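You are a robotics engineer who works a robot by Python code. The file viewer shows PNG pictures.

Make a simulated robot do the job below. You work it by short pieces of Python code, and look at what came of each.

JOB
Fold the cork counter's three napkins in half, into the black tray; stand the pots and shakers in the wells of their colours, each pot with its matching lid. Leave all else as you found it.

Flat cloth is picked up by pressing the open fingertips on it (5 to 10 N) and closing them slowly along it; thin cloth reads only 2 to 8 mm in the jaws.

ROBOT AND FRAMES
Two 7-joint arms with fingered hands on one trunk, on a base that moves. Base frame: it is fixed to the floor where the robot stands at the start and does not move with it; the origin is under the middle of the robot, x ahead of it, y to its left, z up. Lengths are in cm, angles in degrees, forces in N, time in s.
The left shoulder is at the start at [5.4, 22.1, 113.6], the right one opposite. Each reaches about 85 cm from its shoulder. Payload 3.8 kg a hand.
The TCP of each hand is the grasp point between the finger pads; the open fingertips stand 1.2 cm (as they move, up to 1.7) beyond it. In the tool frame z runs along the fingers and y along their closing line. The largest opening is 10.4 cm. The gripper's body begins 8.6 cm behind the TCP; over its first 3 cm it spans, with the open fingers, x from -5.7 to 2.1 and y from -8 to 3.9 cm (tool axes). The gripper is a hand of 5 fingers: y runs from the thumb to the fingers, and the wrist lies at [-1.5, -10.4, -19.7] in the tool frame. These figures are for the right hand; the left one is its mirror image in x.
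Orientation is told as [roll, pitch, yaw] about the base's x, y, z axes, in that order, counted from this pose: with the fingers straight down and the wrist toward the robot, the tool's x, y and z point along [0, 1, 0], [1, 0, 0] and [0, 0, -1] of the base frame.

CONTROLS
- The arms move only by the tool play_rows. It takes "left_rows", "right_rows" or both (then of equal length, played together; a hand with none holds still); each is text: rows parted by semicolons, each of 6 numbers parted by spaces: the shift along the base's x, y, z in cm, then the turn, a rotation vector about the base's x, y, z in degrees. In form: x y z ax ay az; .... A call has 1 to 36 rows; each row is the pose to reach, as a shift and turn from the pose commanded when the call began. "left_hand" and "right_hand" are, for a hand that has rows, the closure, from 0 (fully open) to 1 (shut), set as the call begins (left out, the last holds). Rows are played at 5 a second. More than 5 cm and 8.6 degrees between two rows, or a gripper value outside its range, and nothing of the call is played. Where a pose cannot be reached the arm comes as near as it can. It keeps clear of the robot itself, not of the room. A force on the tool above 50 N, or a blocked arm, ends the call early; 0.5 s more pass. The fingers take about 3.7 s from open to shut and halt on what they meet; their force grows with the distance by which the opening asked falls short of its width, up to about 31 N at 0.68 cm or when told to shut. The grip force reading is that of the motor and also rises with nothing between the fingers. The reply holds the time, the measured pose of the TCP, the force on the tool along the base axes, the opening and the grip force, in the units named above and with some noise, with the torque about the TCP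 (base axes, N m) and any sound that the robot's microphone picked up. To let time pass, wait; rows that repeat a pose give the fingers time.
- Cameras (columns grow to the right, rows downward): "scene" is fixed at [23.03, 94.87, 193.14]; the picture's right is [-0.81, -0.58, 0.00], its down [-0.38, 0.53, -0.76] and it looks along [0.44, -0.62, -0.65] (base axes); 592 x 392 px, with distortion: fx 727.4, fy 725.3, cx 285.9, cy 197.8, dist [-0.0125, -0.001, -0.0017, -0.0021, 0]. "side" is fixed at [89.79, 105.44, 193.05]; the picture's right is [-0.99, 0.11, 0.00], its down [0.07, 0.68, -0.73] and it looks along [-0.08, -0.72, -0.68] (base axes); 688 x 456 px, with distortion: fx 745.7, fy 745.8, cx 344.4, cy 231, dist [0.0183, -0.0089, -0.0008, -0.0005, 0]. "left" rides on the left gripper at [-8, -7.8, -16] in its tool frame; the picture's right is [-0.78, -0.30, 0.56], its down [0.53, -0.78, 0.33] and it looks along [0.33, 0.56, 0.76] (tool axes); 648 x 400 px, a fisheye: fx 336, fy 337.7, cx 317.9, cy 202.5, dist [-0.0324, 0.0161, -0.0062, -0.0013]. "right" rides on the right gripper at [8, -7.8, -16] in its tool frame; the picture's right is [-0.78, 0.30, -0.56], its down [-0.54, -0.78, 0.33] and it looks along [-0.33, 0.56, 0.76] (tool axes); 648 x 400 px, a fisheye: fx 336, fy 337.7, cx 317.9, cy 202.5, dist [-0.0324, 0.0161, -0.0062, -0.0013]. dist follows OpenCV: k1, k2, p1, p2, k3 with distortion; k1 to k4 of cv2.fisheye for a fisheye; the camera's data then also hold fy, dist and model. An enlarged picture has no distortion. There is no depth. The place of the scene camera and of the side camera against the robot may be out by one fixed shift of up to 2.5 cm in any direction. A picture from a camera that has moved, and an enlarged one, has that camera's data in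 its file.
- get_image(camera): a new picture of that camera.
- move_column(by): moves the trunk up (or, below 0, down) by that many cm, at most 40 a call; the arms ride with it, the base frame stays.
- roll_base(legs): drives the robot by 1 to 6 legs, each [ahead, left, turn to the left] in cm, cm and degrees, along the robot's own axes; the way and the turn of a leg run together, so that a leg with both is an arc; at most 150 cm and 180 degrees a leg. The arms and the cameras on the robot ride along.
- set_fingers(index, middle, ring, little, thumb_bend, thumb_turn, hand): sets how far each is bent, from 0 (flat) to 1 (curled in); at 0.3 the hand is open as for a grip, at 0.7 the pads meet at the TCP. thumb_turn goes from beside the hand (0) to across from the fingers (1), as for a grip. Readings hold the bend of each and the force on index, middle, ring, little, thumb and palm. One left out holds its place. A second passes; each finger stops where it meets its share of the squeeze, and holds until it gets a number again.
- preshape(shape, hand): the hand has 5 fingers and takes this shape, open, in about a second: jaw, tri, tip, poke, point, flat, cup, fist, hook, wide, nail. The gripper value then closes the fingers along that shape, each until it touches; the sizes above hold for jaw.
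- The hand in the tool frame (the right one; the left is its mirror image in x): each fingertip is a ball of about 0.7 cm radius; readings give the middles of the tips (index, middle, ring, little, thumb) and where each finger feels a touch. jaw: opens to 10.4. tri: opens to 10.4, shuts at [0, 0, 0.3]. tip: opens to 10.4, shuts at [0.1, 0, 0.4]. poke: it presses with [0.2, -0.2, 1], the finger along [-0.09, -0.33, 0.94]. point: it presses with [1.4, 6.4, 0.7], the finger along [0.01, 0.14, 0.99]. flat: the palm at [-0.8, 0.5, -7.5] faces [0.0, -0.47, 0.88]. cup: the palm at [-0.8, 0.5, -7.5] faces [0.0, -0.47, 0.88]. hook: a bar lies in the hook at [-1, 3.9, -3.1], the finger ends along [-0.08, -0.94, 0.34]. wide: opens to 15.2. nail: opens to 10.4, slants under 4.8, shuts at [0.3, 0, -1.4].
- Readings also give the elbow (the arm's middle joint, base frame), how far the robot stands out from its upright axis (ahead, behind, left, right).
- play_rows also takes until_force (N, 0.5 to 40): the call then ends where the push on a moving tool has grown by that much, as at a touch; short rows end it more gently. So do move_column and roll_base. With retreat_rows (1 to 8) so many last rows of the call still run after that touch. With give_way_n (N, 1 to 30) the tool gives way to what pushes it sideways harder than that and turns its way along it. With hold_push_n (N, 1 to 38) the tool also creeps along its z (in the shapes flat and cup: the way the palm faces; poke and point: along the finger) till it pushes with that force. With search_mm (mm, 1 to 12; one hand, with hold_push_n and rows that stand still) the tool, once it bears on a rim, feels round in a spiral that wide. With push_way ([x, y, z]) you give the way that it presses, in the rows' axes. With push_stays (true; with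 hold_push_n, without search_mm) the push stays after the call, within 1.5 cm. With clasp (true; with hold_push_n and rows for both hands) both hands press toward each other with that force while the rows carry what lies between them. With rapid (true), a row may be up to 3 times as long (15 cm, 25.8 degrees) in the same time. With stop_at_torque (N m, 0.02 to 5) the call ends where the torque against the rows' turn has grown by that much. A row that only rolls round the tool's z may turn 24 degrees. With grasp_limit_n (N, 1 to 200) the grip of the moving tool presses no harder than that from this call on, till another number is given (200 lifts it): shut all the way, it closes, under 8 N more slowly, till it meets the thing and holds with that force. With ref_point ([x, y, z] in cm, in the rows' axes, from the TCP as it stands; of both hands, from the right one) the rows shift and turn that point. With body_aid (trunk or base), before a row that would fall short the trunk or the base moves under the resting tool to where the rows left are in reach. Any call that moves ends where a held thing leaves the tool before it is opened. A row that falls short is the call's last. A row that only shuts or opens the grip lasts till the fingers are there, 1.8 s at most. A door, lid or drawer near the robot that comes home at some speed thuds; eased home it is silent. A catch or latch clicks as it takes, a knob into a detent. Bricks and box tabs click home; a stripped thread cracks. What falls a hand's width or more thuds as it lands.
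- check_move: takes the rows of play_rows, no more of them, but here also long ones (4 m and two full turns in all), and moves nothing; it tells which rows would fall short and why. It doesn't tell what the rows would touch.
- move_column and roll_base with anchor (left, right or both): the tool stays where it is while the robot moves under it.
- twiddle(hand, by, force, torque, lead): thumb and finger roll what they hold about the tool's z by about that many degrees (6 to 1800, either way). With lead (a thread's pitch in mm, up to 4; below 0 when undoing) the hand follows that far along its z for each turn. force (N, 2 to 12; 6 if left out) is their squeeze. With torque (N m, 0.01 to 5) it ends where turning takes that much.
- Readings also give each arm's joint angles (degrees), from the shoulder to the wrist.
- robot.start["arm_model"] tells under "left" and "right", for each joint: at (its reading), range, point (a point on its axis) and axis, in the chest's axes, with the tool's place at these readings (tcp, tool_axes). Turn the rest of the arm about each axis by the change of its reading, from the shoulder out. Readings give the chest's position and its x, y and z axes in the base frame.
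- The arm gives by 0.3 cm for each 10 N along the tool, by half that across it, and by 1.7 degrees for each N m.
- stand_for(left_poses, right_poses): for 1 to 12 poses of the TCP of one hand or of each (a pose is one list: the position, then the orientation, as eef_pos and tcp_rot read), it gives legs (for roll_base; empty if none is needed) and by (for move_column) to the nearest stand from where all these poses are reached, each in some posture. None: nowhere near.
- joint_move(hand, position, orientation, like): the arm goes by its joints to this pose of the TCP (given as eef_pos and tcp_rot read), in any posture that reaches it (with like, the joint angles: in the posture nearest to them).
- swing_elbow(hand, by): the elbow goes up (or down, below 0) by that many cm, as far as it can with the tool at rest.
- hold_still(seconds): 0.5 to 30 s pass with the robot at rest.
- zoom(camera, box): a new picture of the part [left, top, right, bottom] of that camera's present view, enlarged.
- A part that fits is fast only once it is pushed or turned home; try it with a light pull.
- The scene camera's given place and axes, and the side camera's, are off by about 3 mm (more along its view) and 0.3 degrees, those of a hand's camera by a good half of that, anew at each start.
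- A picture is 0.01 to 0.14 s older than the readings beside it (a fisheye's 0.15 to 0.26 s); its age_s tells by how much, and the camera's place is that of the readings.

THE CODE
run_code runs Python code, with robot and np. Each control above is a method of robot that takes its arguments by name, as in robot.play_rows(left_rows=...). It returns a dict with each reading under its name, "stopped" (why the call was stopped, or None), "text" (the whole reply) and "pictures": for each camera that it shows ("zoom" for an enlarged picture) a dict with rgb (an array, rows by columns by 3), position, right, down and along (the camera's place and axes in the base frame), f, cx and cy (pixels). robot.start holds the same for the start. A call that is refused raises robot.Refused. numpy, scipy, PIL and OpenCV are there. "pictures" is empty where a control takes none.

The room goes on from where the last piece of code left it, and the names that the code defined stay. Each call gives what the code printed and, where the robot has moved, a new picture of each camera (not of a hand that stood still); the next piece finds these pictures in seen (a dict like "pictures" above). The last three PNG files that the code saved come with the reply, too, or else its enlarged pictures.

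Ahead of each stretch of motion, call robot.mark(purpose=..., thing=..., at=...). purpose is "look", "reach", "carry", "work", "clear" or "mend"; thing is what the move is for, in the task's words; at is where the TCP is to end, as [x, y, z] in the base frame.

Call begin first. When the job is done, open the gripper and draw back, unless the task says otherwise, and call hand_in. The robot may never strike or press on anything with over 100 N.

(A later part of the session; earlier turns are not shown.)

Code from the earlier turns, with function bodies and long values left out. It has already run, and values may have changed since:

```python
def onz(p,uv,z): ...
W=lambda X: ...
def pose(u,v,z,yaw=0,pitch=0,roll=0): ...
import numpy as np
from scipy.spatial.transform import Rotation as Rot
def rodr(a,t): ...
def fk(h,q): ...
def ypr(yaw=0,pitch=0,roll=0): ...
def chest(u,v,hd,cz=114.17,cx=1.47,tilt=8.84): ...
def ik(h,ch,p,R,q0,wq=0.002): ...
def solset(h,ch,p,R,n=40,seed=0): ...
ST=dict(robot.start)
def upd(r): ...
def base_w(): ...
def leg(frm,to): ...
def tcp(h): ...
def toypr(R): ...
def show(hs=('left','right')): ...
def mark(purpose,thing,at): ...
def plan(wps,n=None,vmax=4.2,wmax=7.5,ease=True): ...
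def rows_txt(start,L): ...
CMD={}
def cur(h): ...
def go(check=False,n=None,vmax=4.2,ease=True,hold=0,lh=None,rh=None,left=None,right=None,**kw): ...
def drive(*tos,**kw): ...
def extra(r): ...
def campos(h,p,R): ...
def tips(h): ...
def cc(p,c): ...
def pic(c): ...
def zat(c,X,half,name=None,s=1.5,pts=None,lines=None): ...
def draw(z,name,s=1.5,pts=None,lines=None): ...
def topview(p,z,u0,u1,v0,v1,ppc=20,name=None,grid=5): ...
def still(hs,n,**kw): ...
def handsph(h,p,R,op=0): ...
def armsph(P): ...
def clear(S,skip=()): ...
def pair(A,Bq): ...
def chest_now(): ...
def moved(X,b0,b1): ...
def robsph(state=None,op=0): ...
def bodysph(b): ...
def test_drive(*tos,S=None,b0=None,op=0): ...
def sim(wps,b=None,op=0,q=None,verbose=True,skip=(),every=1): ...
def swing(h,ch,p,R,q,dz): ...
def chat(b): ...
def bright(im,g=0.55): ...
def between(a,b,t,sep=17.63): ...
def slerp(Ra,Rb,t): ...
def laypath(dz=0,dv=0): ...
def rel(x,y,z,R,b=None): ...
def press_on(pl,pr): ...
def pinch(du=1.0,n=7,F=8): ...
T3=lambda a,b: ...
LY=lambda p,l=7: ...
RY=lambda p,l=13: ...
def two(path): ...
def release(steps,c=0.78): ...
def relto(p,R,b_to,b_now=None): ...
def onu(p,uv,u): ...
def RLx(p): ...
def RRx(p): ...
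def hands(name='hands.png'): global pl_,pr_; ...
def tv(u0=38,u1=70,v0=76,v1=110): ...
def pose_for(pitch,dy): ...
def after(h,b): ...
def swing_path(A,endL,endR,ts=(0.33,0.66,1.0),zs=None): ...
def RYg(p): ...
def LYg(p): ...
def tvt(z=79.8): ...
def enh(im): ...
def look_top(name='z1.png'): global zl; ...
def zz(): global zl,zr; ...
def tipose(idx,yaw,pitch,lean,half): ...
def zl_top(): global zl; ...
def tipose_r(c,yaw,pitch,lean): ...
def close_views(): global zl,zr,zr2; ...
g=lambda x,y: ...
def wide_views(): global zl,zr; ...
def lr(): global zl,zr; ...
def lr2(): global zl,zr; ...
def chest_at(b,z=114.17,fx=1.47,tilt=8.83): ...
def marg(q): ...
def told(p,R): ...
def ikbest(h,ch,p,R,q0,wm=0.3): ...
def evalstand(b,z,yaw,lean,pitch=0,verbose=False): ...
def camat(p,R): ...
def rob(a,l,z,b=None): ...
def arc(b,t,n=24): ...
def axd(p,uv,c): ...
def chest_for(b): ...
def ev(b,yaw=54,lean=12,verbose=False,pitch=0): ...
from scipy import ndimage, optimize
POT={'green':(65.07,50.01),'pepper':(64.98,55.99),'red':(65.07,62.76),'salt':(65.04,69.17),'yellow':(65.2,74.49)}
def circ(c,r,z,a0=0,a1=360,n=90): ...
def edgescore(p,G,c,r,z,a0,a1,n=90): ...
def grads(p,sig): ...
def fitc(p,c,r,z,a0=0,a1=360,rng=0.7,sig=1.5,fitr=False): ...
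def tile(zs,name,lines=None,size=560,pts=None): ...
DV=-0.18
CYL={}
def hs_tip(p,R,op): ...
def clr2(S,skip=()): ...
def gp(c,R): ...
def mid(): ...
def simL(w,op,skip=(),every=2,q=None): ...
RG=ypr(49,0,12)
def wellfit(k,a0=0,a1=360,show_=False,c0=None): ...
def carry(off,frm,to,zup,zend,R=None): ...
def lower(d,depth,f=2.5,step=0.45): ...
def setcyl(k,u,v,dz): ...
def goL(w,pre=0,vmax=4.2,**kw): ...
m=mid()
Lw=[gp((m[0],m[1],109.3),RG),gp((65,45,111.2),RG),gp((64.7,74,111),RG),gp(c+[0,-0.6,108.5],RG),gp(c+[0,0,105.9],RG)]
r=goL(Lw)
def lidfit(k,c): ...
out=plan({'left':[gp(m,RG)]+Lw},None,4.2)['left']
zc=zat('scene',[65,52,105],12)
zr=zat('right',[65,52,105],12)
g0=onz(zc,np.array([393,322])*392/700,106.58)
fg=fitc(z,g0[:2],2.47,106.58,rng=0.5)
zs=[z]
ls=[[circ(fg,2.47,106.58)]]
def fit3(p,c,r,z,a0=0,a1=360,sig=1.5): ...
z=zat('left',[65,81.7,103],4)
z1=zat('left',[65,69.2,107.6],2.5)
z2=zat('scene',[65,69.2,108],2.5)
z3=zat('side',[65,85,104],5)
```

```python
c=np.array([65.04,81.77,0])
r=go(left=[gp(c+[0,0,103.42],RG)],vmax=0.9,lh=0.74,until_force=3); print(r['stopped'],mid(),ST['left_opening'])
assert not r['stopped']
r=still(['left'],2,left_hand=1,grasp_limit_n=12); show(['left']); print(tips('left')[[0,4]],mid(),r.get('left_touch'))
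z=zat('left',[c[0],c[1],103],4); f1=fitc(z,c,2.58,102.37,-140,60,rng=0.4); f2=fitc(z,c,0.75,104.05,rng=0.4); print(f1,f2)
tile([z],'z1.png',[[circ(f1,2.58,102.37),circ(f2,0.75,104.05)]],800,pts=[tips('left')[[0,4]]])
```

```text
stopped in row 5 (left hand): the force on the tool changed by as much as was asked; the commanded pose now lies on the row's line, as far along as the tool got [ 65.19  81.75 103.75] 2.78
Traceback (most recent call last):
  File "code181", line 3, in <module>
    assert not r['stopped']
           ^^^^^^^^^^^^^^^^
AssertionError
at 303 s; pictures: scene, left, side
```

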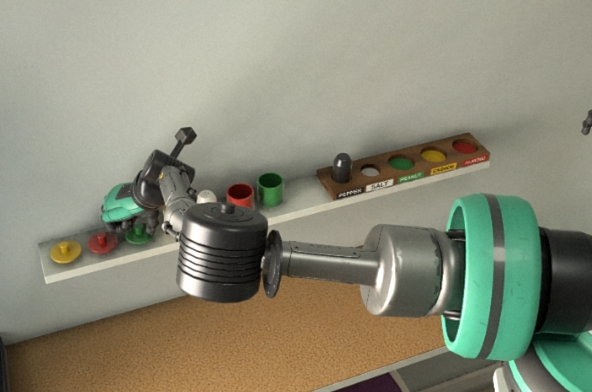

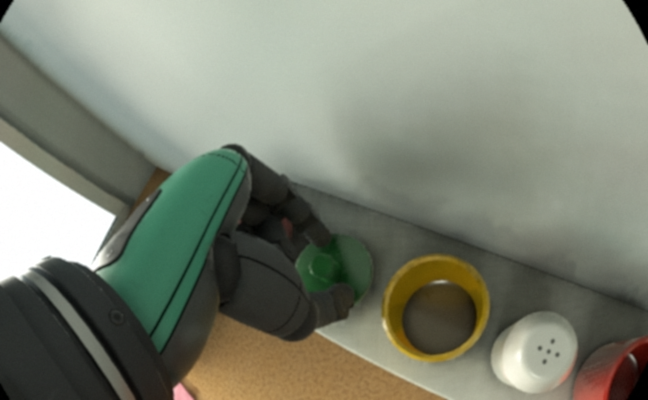

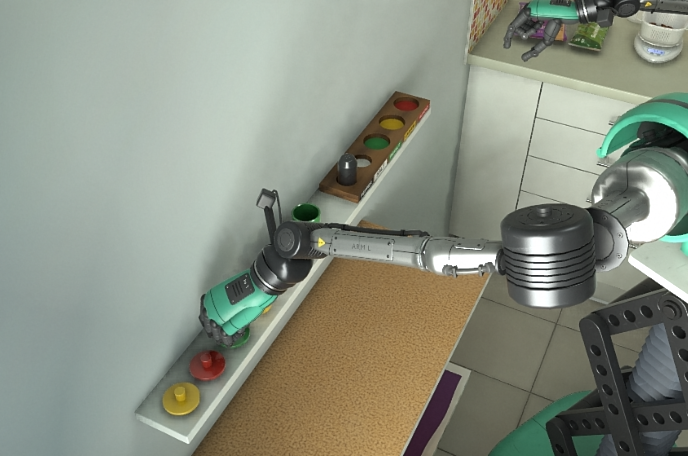

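```python
show(['left']); print(tips('left')[[0,4]],r.get('left_touch'),ST['left_moment'])
z=zat('left',[c[0],c[1],103],4); f1=fitc(z,c,2.58,102.37,-140,60,rng=0.4); f2=fitc(z,c,0.75,104.05,rng=0.4); print(f1,f2)
tile([z],'z1.png',[[circ(f1,2.58,102.37),circ(f2,0.75,104.05)]],800,pts=[tips('left')[[0,4]]])
zc=zat('scene',[65,82,104],4.5); zs=zat('side',[65,82,104],4.5)
tile([zc,zs],'z2.png',None,550,pts=[tips('left')[[0,4]]+[0,0,0.4]]*2)
```

```text
t 302.7 stopped stopped in row 5 (left hand): the force on the tool changed by as much as was asked; the commanded pose now lies on the row's line, as far along as the tool got base [  2.73  31.64 -27.35] chest [  0.59  32.96 129.5 ] tilt 1.3
left p [ 65.11  81.75 104.06] ypr [49.1  0.2 12.1] F [ 0.02 -0.22  1.2 ] open 2.78 gf 0.1 ff [0.0, 0.1, 0.1, 0.0, 0.9, 0.0] 
    elbow [ 23.35  78.14 135.  ] q [48.1, 109.6, -72.0, 89.5, 67.4, -42.1, 82.3]
[[ 66.57  83.34 103.7 ]
 [ 63.8   80.17 103.8 ]] [None, None, None, None, [0.57, -2.3, 1.08]] [0.02, -0.01, 0.03]
[65.04 81.98] [65.04 81.93]
at 303 s; pictures: z1.png, z2.png
```

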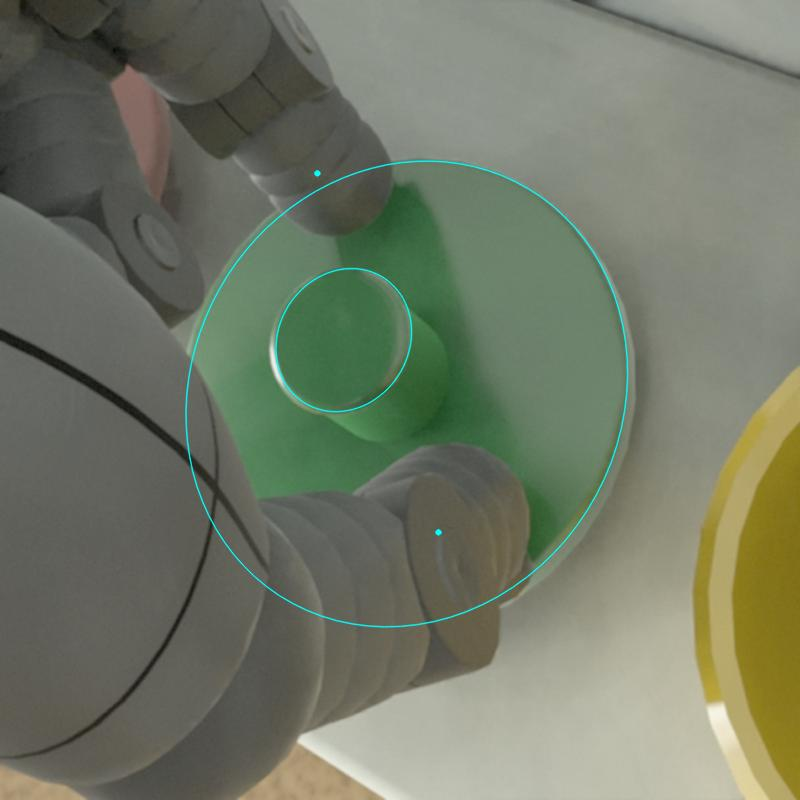

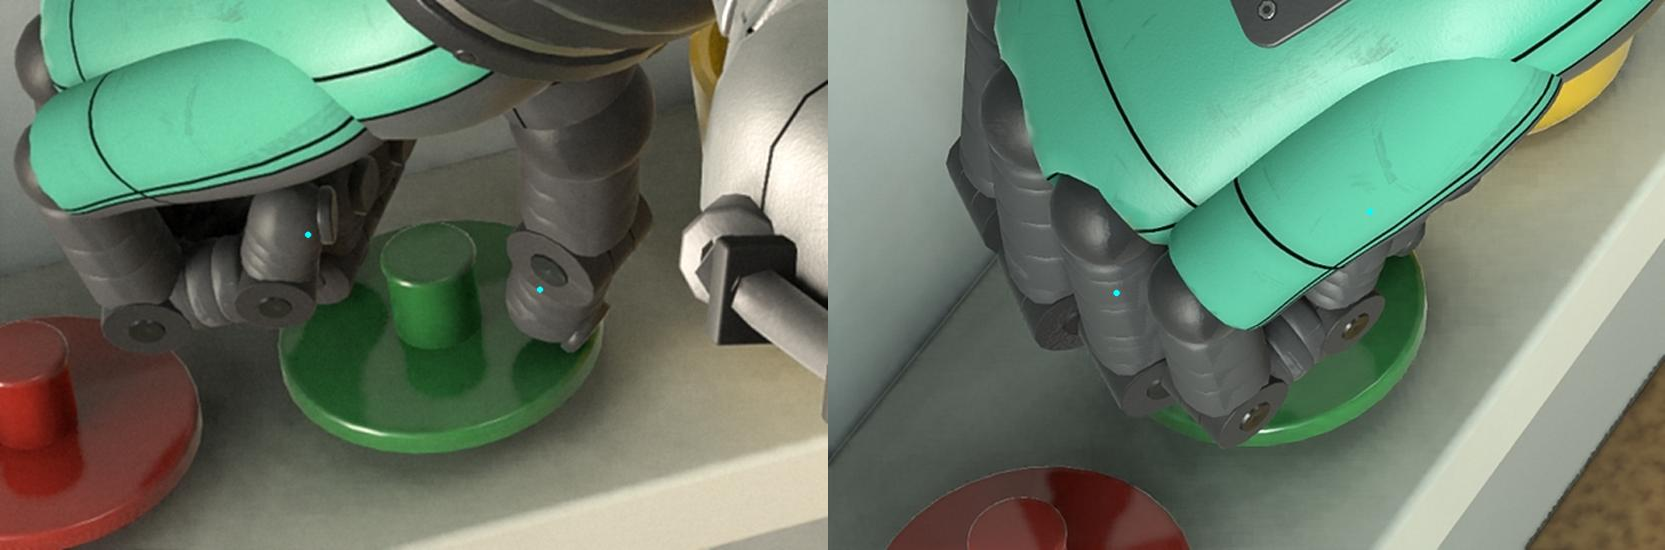

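```python
p,R=tcp('left'); t=(p+[-0.15,0.14,0.1],R)
r=upd(robot.play_rows(left_rows=rows_txt((p,R),[t]*6),left_hand=1,grasp_limit_n=12)); CMD.clear()
show(['left']); print(tips('left')[[0,4]],mid(),r.get('left_touch'))
z=zat('left',[c[0],c[1],103],4); f1=fitc(z,c,2.58,102.45,-140,60,rng=0.4); f2=fitc(z,c,0.75,104.13,rng=0.4); print(f1,f2)
tile([z],'z1.png',[[circ(f1,2.58,102.45),circ(f2,0.75,104.13)]],800,pts=[tips('left')[[0,4]]])
zc=zat('scene',[65,82,104],4.5); tile([zc],'z2.png',None,550)
```

```text
t 304.4 stopped None base [  2.72  31.63 -27.35] chest [  0.59  32.96 129.5 ] tilt 1.3
left p [ 64.96  81.95 104.12] ypr [49.1  0.3 12.1] F [ 0.19 -0.47 -0.1 ] open 0.96 gf 12.0 ff [11.0, 0.0, 0.1, 0.0, 10.9, 0.1] 
    elbow [ 23.18  78.18 135.09] q [48.1, 110.0, -72.2, 89.7, 67.6, -41.8, 82.2]
[[ 65.84  82.67 103.79]
 [ 64.13  80.98 103.76]] [ 64.99  81.83 103.77] [[0.02, 0.74, 0.38], None, None, None, [0.04, -0.66, 0.23]]
[65.09 81.96] [65.11 81.93]
at 304 s; pictures: scene, left, side, z1.png, z2.png
```

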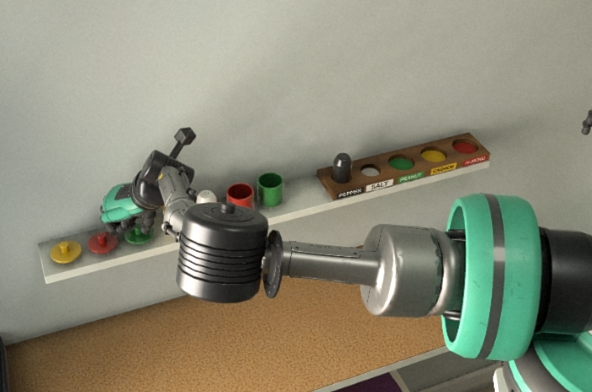

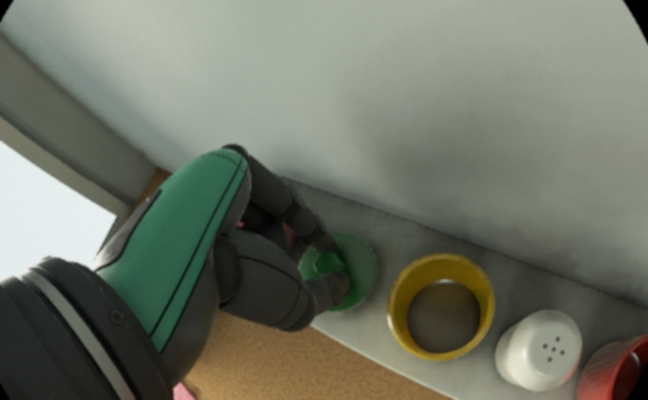

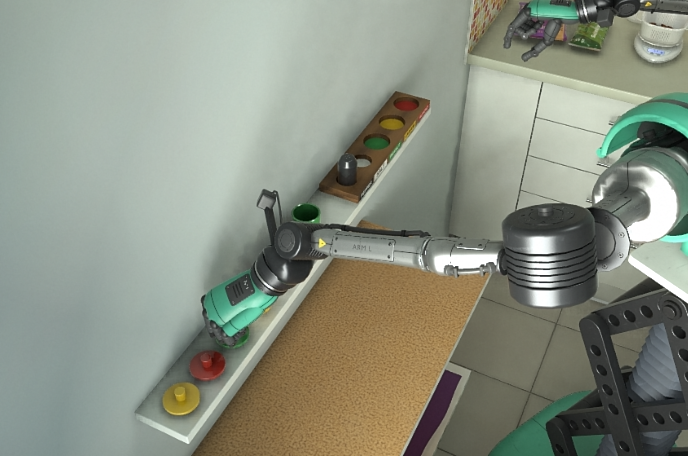

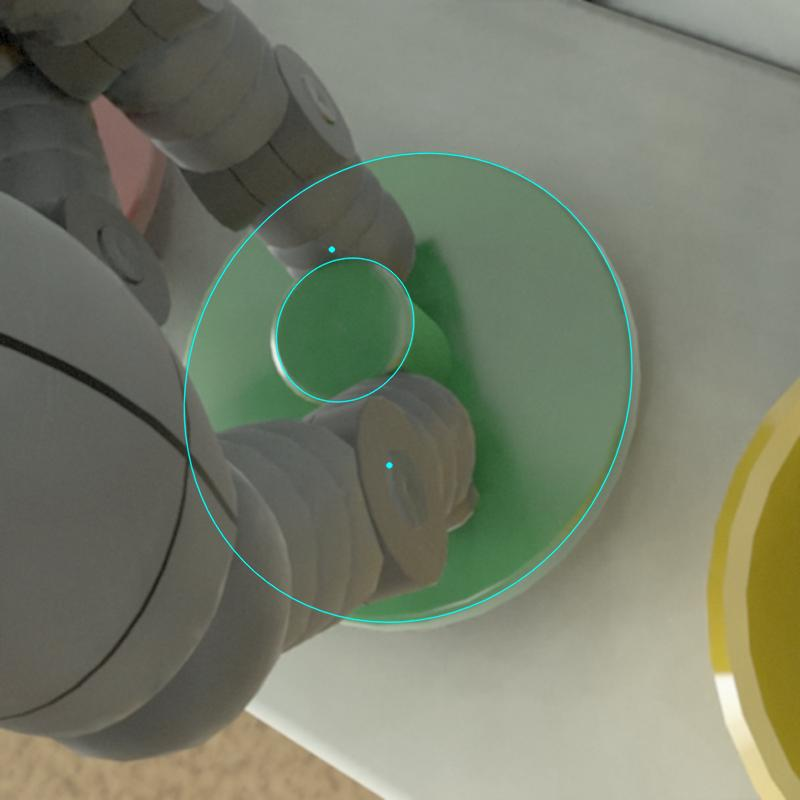

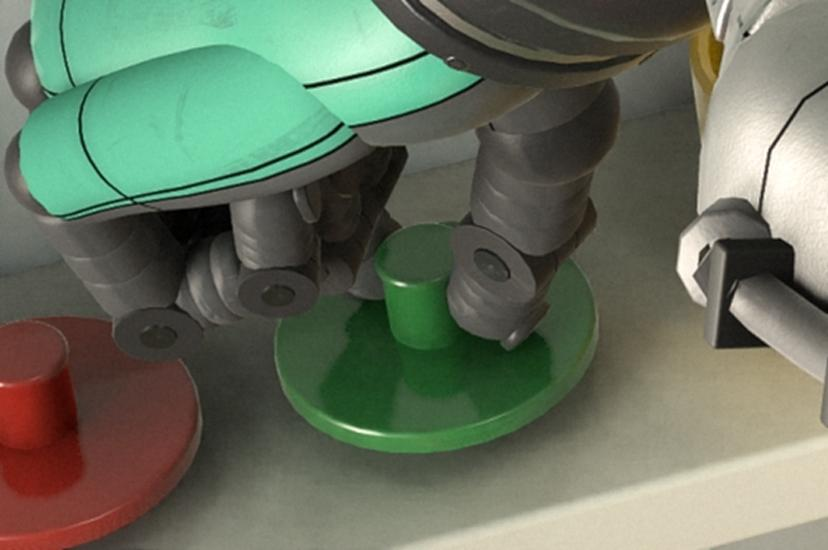

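```python
def attach(obj):
    global HOLD
    p,R=tcp('left'); HOLD=(R.T@(np.array(obj,float)-p),R)
def held(): p,R=tcp('left'); return p+R@HOLD[0]
def opose(o,dyaw=0):
    R=Rot.from_euler('z',dyaw,degrees=True).as_matrix()@HOLD[1]; return (np.array(o,float)-R@HOLD[0],R)
def carry(to,zup,zend,dyaw=0,lead=1.6):
    frm=held(); s=np.sign(to[1]-frm[1])
    P=[(frm[0],frm[1],frm[2]+0.62*(zup-frm[2])),(frm[0],frm[1]+s*lead,zup),(to[0],to[1]-s*2.0,zup),(to[0],to[1],zend)]
    if zup-zend>2: P.insert(3,(to[0],to[1],zend+0.5*(zup-zend)))
    return [opose(p,dyaw*min(1,max(0,i-1))) for i,p in enumerate(P)]
attach((65.10,81.95,101.4))
z=zat('scene',[66,56.5,106],4.5); fg=fitc(z,(66,56.5),2.47,106.58,rng=0.6); print(fg)
Lw=carry((66.04,56.42),109.0,107.4,dyaw=11)
simL(Lw,1.0,skip=('greenlid','greenknob'))
mark('carry','green lid',opose((66.04,56.42,105.5),11)[0])
r=goL(Lw,vmax=3.6); show(['left']); o=held(); print(o)
def lidcheck(tg):
    o=held(); z=zat('left',o+[0,0,0],4.5)
    f1=fitc(z,o[:2],2.58,o[2]+1.05,-140,60,rng=0.25); f2=fitc(z,o[:2],0.75,o[2]+2.73,rng=0.25); f3=fitc(z,tg,2.47,106.18,-150,-10,rng=0.4)
    print('lid',f1,'knob',f2,'pot',f3)
    tile([z],'z1.png',[[circ(f1,2.58,o[2]+1.05),circ(f2,0.75,o[2]+2.73),circ(f3,2.47,106.18),circ(f3,2.47,101.4,-150,-10)]],800)
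    tile([zat(c_,o+[0,0,0],4) for c_ in('scene','side')],'z2.png',None,520)
    return f1,f3
f1,f3=lidcheck((66.04,56.42))
```

```text
[66.02 56.5 ]
e 0.01 margin 18 [ 50.  82. -46. 108.  47. -97. 111.] [ 33.  73. 127.] [('wall', (1.6, 2, (65.8, 63.3, 111.7))), ('redlid', (2.68, 0, (65.0, 82.0, 104.8))), ('green', (2.82, 4, (65.9, 56.4, 110.1))), ('yellow', (2.93, 5, (65.0, 82.0, 104.8)))]
t 307.3 stopped None base [  2.72  31.64 -27.35] chest [  0.62  32.95 129.5 ] tilt 1.4
left p [ 65.91  56.38 110.09] ypr [60.2  0.2 12.1] F [-0.11 -0.19 -0.4 ] open 0.9 gf 12.3 ff [10.8, 0.0, 0.1, 0.1, 10.3, 0.0] 
    elbow [ 32.75  73.48 126.8 ] q [48.3, 82.0, -44.3, 107.6, 46.6, -96.7, 111.0]
[ 66.04  56.4  107.37]
lid [65.99 56.27] knob [66.03 56.36] pot [65.99 56.62]
at 307 s; pictures: scene, left, side, z1.png, z2.png
```

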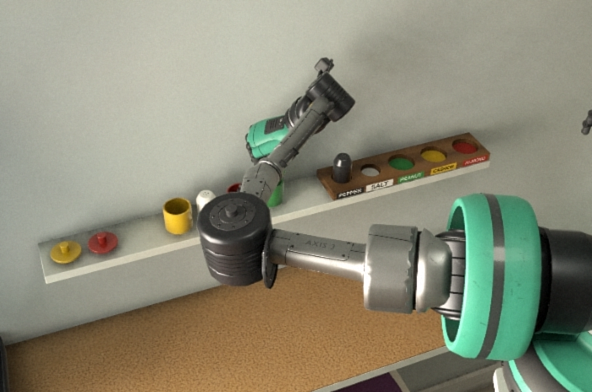

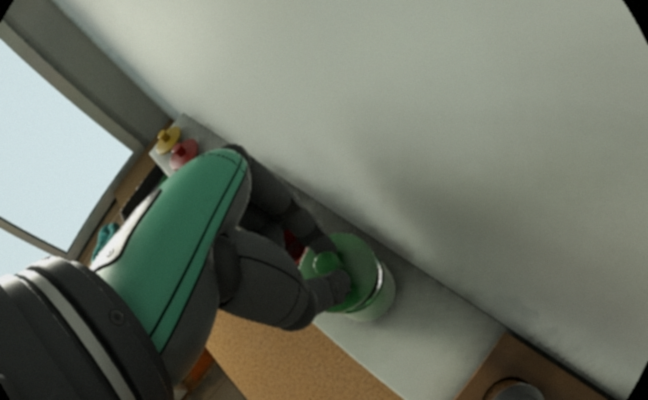

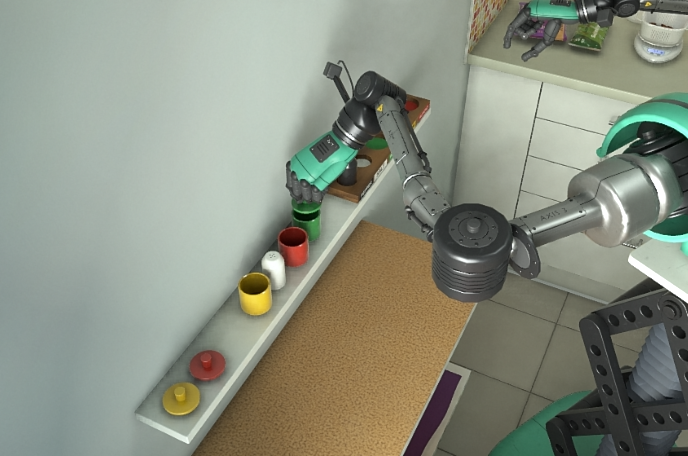

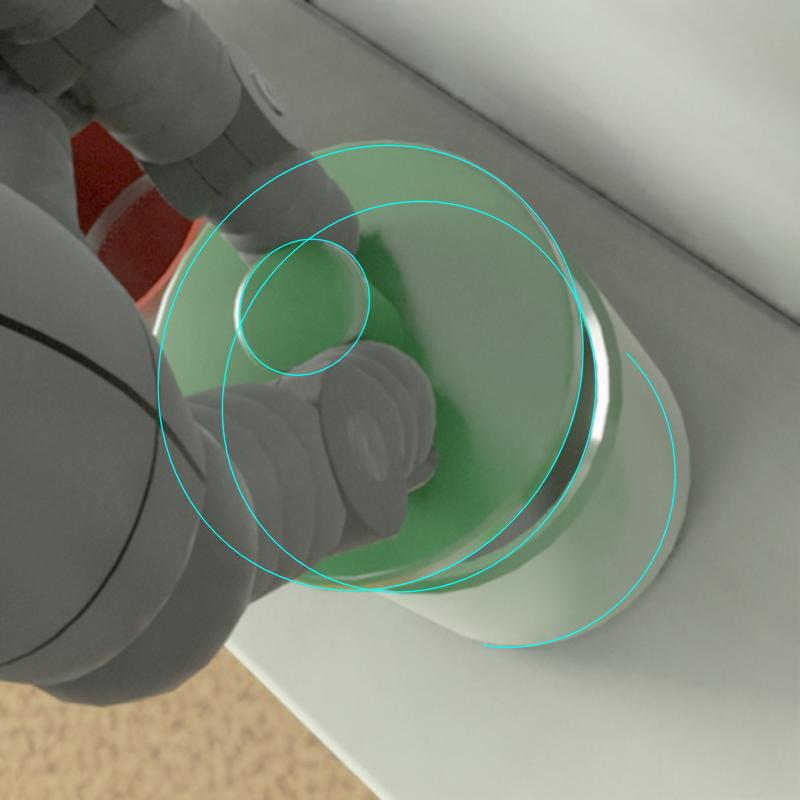

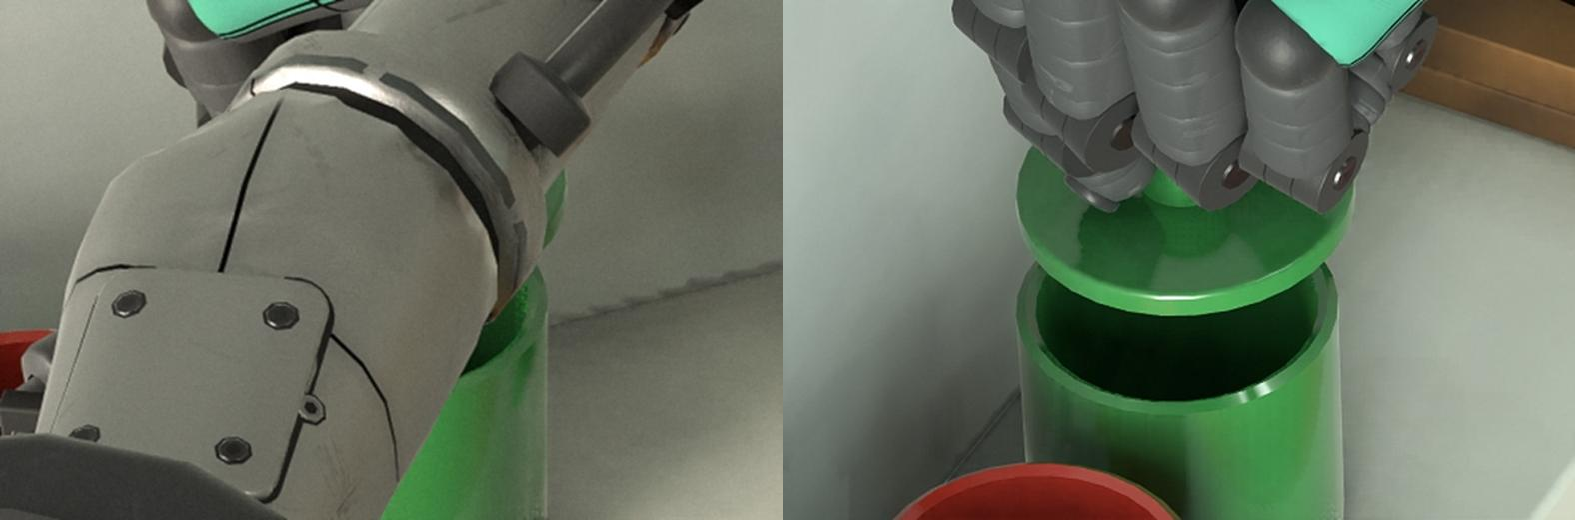

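```python
r=lower((0.14,0.0),2.4,f=2.5); show(['left']); o=held(); print(o,[l for l in r['text'].split('\n') if 'sound' in l or 'stop' in l or 'click' in l])
tile([zat(c_,o+[0,0,0],4) for c_ in('left','side')],'z2.png',None,600)
```

```text
t 308.9 stopped stopped in row 6 (left hand): the force on the tool changed by as much as was asked; the commanded pose now lies on the row's line, as far along as the tool got base [  2.73  31.64 -27.35] chest [  0.65  32.98 129.5 ] tilt 1.4
left p [ 66.1   56.43 108.48] ypr [60.2  0.1 12.1] F [-0.25 -0.16 -0.4 ] open 0.96 gf 12.6 ff [11.0, 0.1, 0.0, 0.0, 11.3, 0.1] 
    elbow [ 32.74  73.33 126.51] q [46.7, 81.8, -45.1, 107.1, 45.8, -94.8, 112.1]
[ 66.23  56.45 105.76] ["stopped in row 6 (left hand): the force on the tool changed by as much as was asked; the commanded pose now lies on the row's line, as far along as the tool got"]
at 309 s; pictures: scene, left, side, z2.png
```

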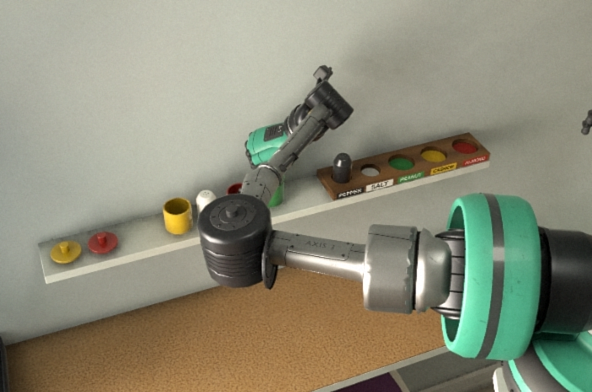

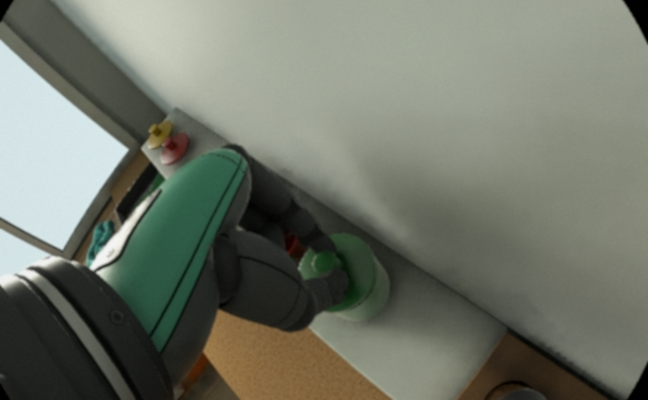

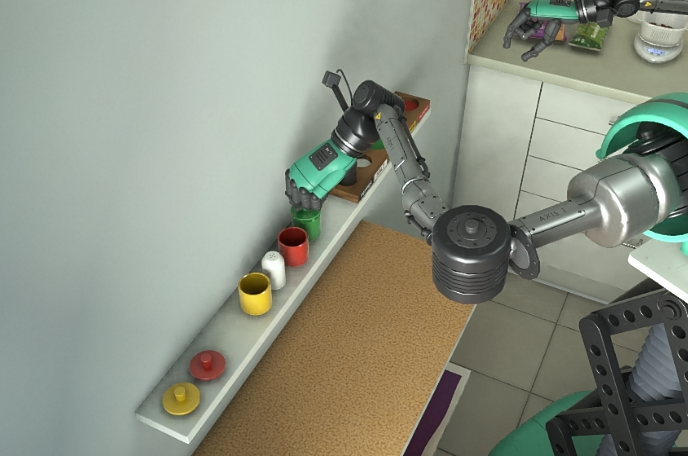

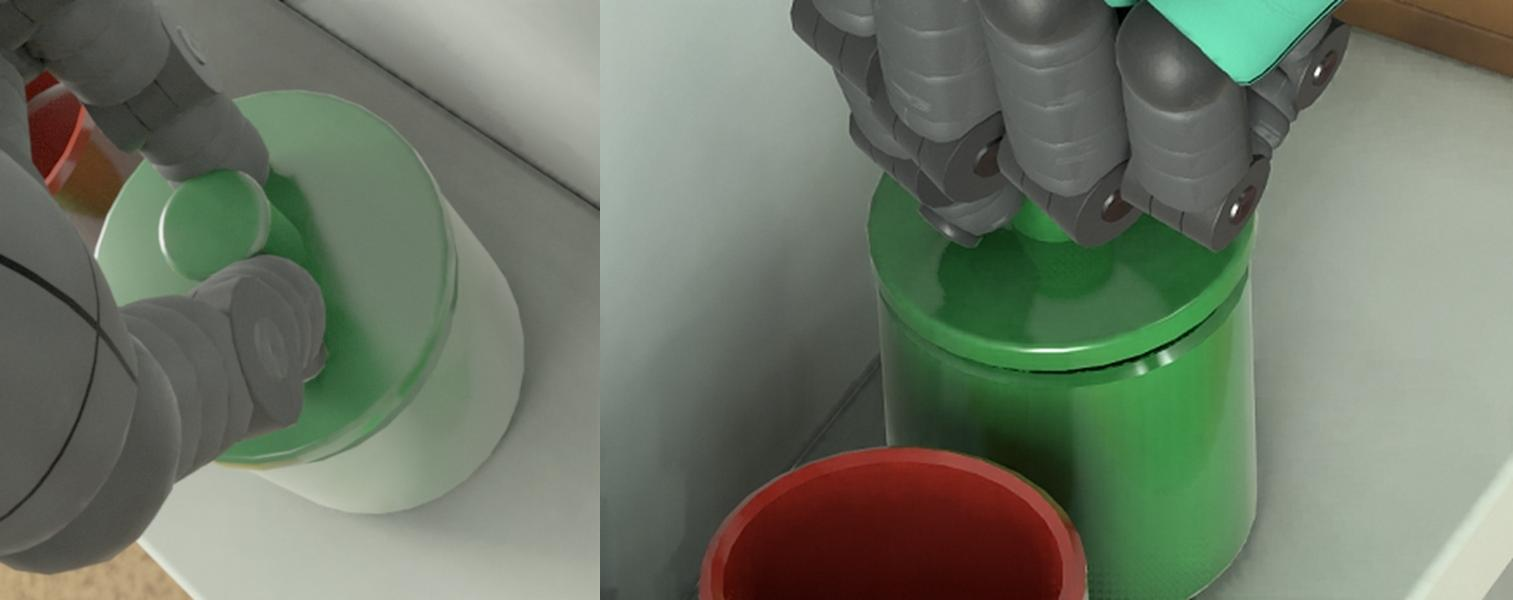

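```python
mark('work','green lid',tcp('left')[0]-[0,0,0.3])
r=still(['left'],5,hold_push_n=14,push_way=[0,0,-1],left_hand=1,grasp_limit_n=25); show(['left']); o=held(); print(o); print([l for l in r['text'].split('\n') if not l.startswith(('right','chest','left_f','left_j','left_b'))])
tile([zat(c_,o+[0,0,0],4) for c_ in('left','side')],'z2.png',None,600)
```

```text
t 310.1 stopped None base [  2.73  31.64 -27.35] chest [  0.41  32.88 129.51] tilt 1.3
left p [ 66.03  56.38 107.91] ypr [60.1  0.4 12.7] F [ 0.77 -0.46 13.8 ] open 0.75 gf 24.6 ff [25.7, 0.0, 0.1, 0.0, 30.0, 0.0] 
    elbow [ 32.65  73.42 126.42] q [45.7, 81.9, -45.4, 107.1, 45.2, -93.4, 113.0]
[ 66.19  56.4  105.19]
['t: 310.1', 'left_eef_pos: [86.03, 11.7, 107.91]', 'left_tcp_rot: [-12.7, -0.4, 27.4]', 'left_mean force: [0.1, -0.61, 8.17]', 'left_moment: [0.04, 0.04, 0.03]', 'left_opening: 0.75', 'left_grasp_force: 24.6', 'left_shape: tip', 'left_touch: [[0.01, 0.75, 0.38], -, -, -, [0.14, -0.82, 0.44]]', 'left_elbow: [67.18, 44.09, 126.42]', "left joints allow a turn about the tool's z of: [70.0, -80.0]", 'trunk travel left (down, up): [-36.5, 9.1]', 'robot x, y, heading: [19.41, 25.13, -60.1]', 'stands out: [59.0, 37.0, 57.0, 52.0]']
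at 310 s; pictures: scene, left, side, z2.png
```

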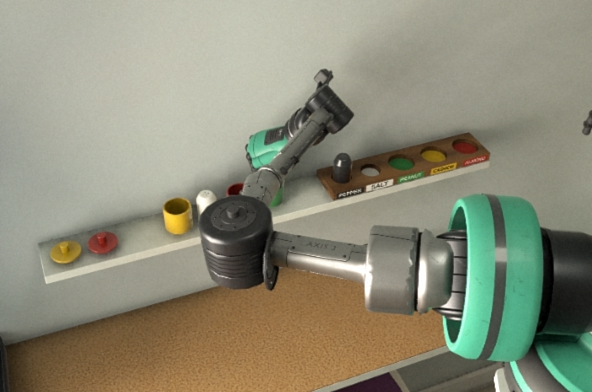

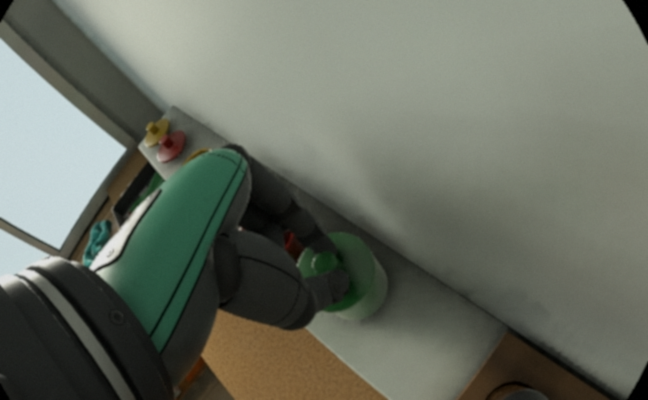

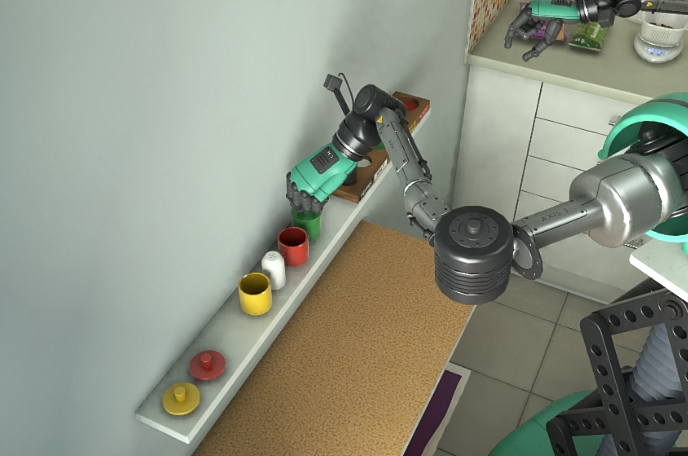

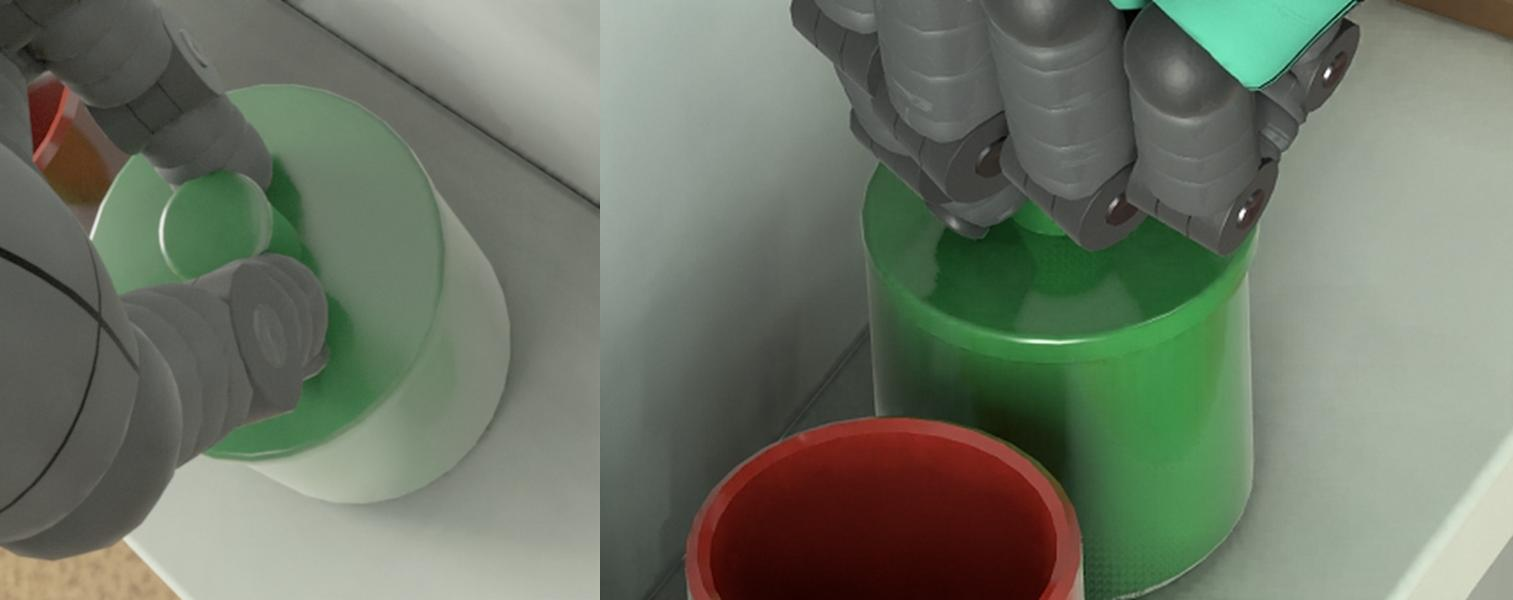

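```python
def msgs(r): return [l for l in r['text'].split('\n') if not l.startswith(('right','chest','left_','t:','trunk','robot','stands','left joints'))]
r=still(['left'],5,hold_push_n=33,push_way=[0,0,-1]); show(['left']); print(held(),msgs(r))
zA=zat('side',[66,56.5,105],4)
p,R=tcp('left'); R=HOLD[1]; R=Rot.from_euler('z',11,degrees=True).as_matrix()@R
t=opose((66.19,56.42,106.0),11)
r=upd(robot.play_rows(left_rows=rows_txt(tcp('left'),[((p+t[0])/2,t[1]),t]))); CMD.clear(); show(['left']); print(held(),msgs(r))
zB=zat('side',[66,56.5,105],4); tile([zA,zB],'z2.png',None,520)
```

```text
t 311.4 stopped None base [  2.73  31.64 -27.35] chest [  0.19  32.81 129.52] tilt 1.2
left p [ 66.01  56.36 107.87] ypr [60.3  0.8 13.2] F [ 1.6  -0.28 31.7 ] open 0.84 gf 25.2 ff [38.7, 0.1, 0.1, 0.0, 36.6, 0.0] 
    elbow [ 32.65  73.42 126.42] q [45.3, 81.8, -45.5, 107.0, 44.5, -93.1, 113.6]
[ 66.2   56.38 105.15] []
t 312.0 stopped None base [  2.72  31.63 -27.45] chest [  0.39  32.84 129.48] tilt 1.3
left p [ 66.08  56.38 107.84] ypr [60.1  0.3 11.6] F [-0.64 -1.6  19.3 ] open 0.84 gf 25.4 ff [30.8, 0.0, 0.0, 0.0, 31.1, 0.1] 
    elbow [ 32.91  73.26 126.2 ] q [45.9, 81.0, -45.2, 106.1, 45.1, -94.4, 111.7]
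[ 66.2   56.42 105.12] []
at 312 s; pictures: scene, side, z2.png
```

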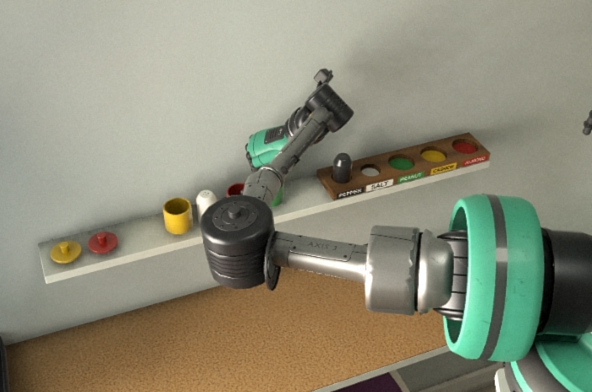

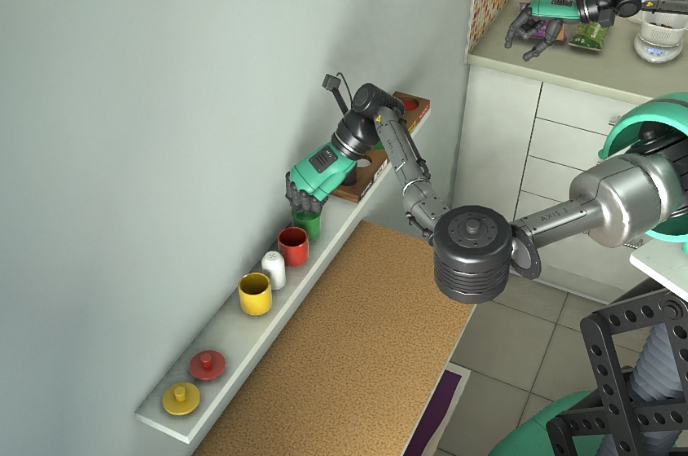

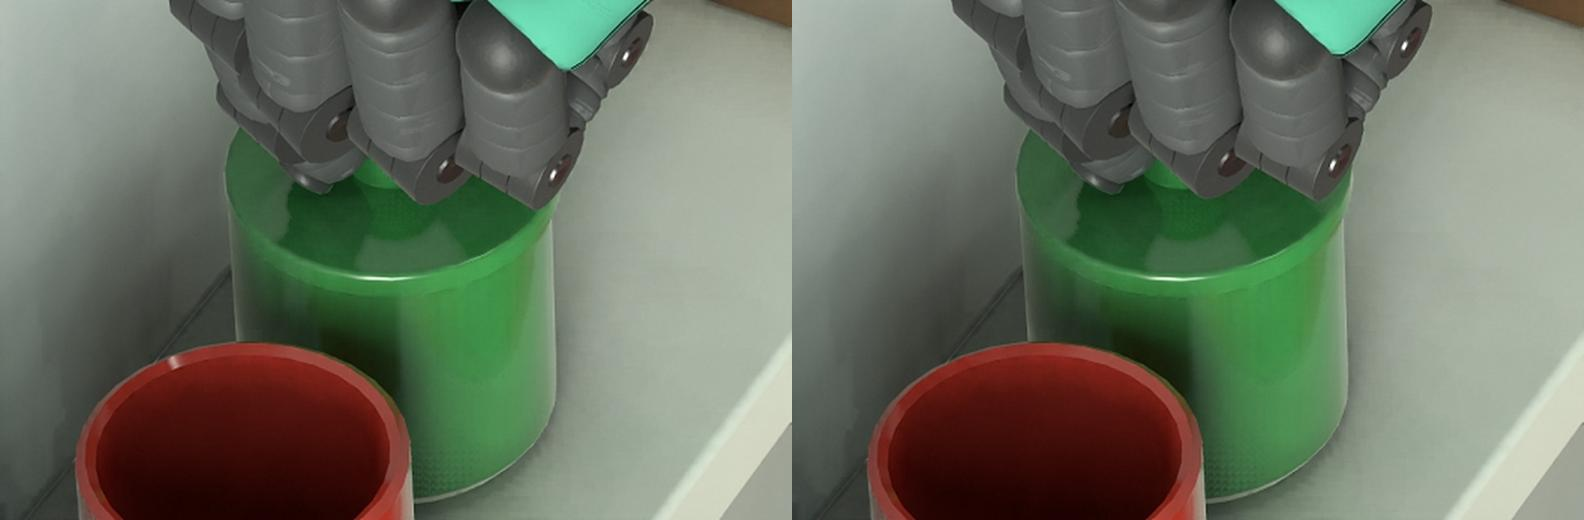

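```python
p,R=tcp('left'); R2=ypr(*(toypr(R)+[0,0,1.1]))
r=upd(robot.play_rows(left_rows=rows_txt((p,R),[(p+[0,0,0.7],slerp(R,R2,0.5)),(p+[0,0,1.35],R2),(p+[0,0,1.75],R2)]))); CMD.clear(); show(['left']); print(held(),msgs(r))
zB=zat('side',[66,56.5,105],4); tile([zA,zB],'z2.png',None,520)
tile([zat('left',[66,56.5,105],4)],'z1.png',None,600)
```

```text
t 313.0 stopped None base [  2.72  31.64 -27.35] chest [  0.6   32.94 129.5 ] tilt 1.3
left p [ 66.05  56.41 108.47] ypr [60.2 -0.2 11.7] F [-0.25 -0.16 -0.4 ] open 0.81 gf 25.2 ff [24.6, 0.1, 0.0, 0.0, 24.6, 0.0] 
    elbow [ 32.82  73.4  126.38] q [46.3, 81.5, -44.5, 106.7, 46.1, -95.0, 111.4]
[ 66.16  56.42 105.75] []
at 313 s; pictures: scene, left, side, z2.png, z1.png
```

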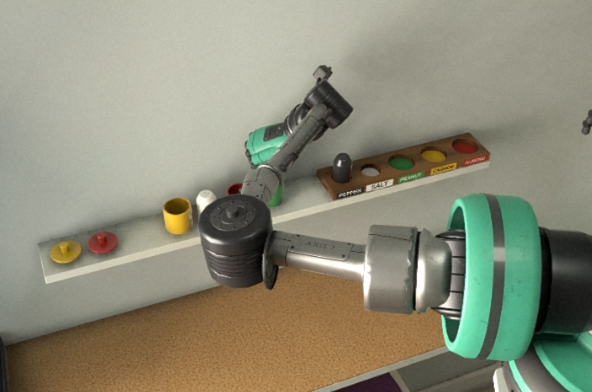

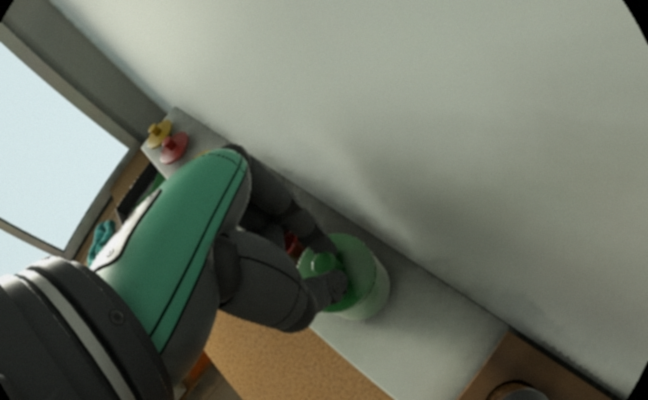

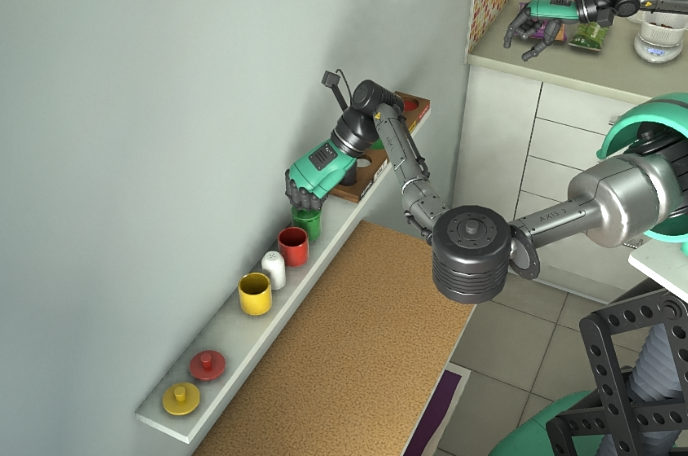

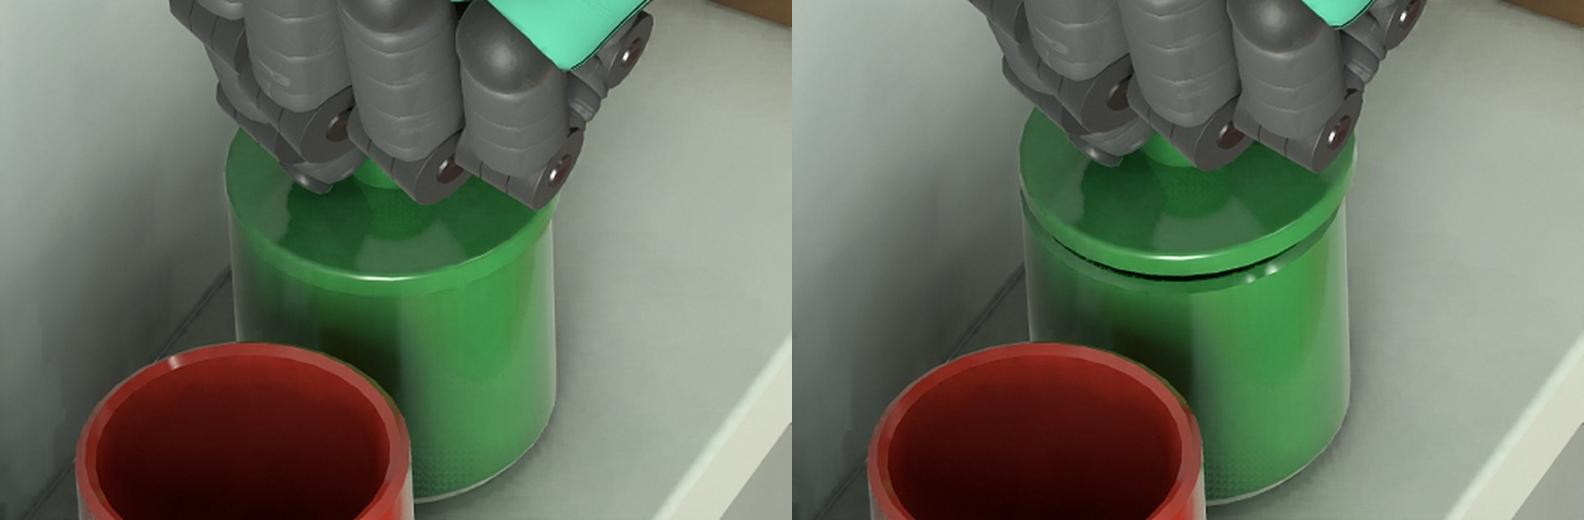

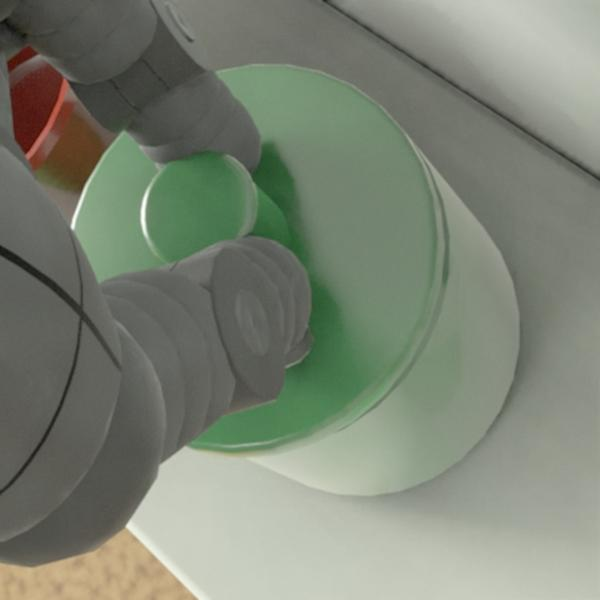

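```python
mark('carry','green lid',tcp('left')[0]-[0,0,0.42])
p,R=tcp('left'); RP=ypr(60,0,12)
r=upd(robot.play_rows(left_rows=rows_txt((p,R),[(p+[-0.04,0,-0.45],RP)]))); CMD['left']=(p+[-0.04,0,-0.45],RP); print(W(ST['left_force']),held())
p=CMD['left'][0]
mark('reach','green pot',p+[0,0,-2.2])
rows=[(p,RP),(p,RP),(p+[0,0,0.15],RP)]+[(p+[0,0,0.2],RP)]*6
r=upd(robot.play_rows(left_rows=rows_txt((p,RP),rows),left_hand=0.43,grasp_limit_n=12)); CMD['left']=rows[-1]
show(['left']); print(tips('left')[[0,4]],mid(),msgs(r))
z=zat('left',[66.1,56.4,106],4.5); f1=fitc(z,(66.1,56.4),2.58,106.5,-140,80,rng=0.25); f2=fitc(z,(66.1,56.4),0.75,108.18,rng=0.25); print(f1,f2)
tile([z,zat('side',[66,56.5,105],4)],'z1.png',[[circ(f1,2.58,106.5),circ(f2,0.75,108.18),circ(f2,2.47,101.4,-150,-10)],[]],650)
```

```text
[ 0.25 -0.2  -0.4 ] [ 66.13  56.45 105.33]
t 317.0 stopped None base [  2.72  31.63 -27.35] chest [  0.61  32.96 129.5 ] tilt 1.3
left p [ 66.07  56.43 108.15] ypr [59.7 -0.2 12.2] F [-0.06 -0.28  0.1 ] open 5.89 gf 0.0 ff [0.0, 0.1, 0.0, 0.0, 0.0, 0.1] 
    elbow [ 32.6   73.51 126.6 ] q [45.6, 82.1, -44.7, 107.1, 46.1, -93.7, 111.9]
[[ 68.07  59.62 107.76]
 [ 64.22  53.08 107.93]] [ 66.14  56.35 107.84] []
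[66.   56.42] [66.04 56.33]
at 317 s; pictures: scene, left, side, z1.png
```

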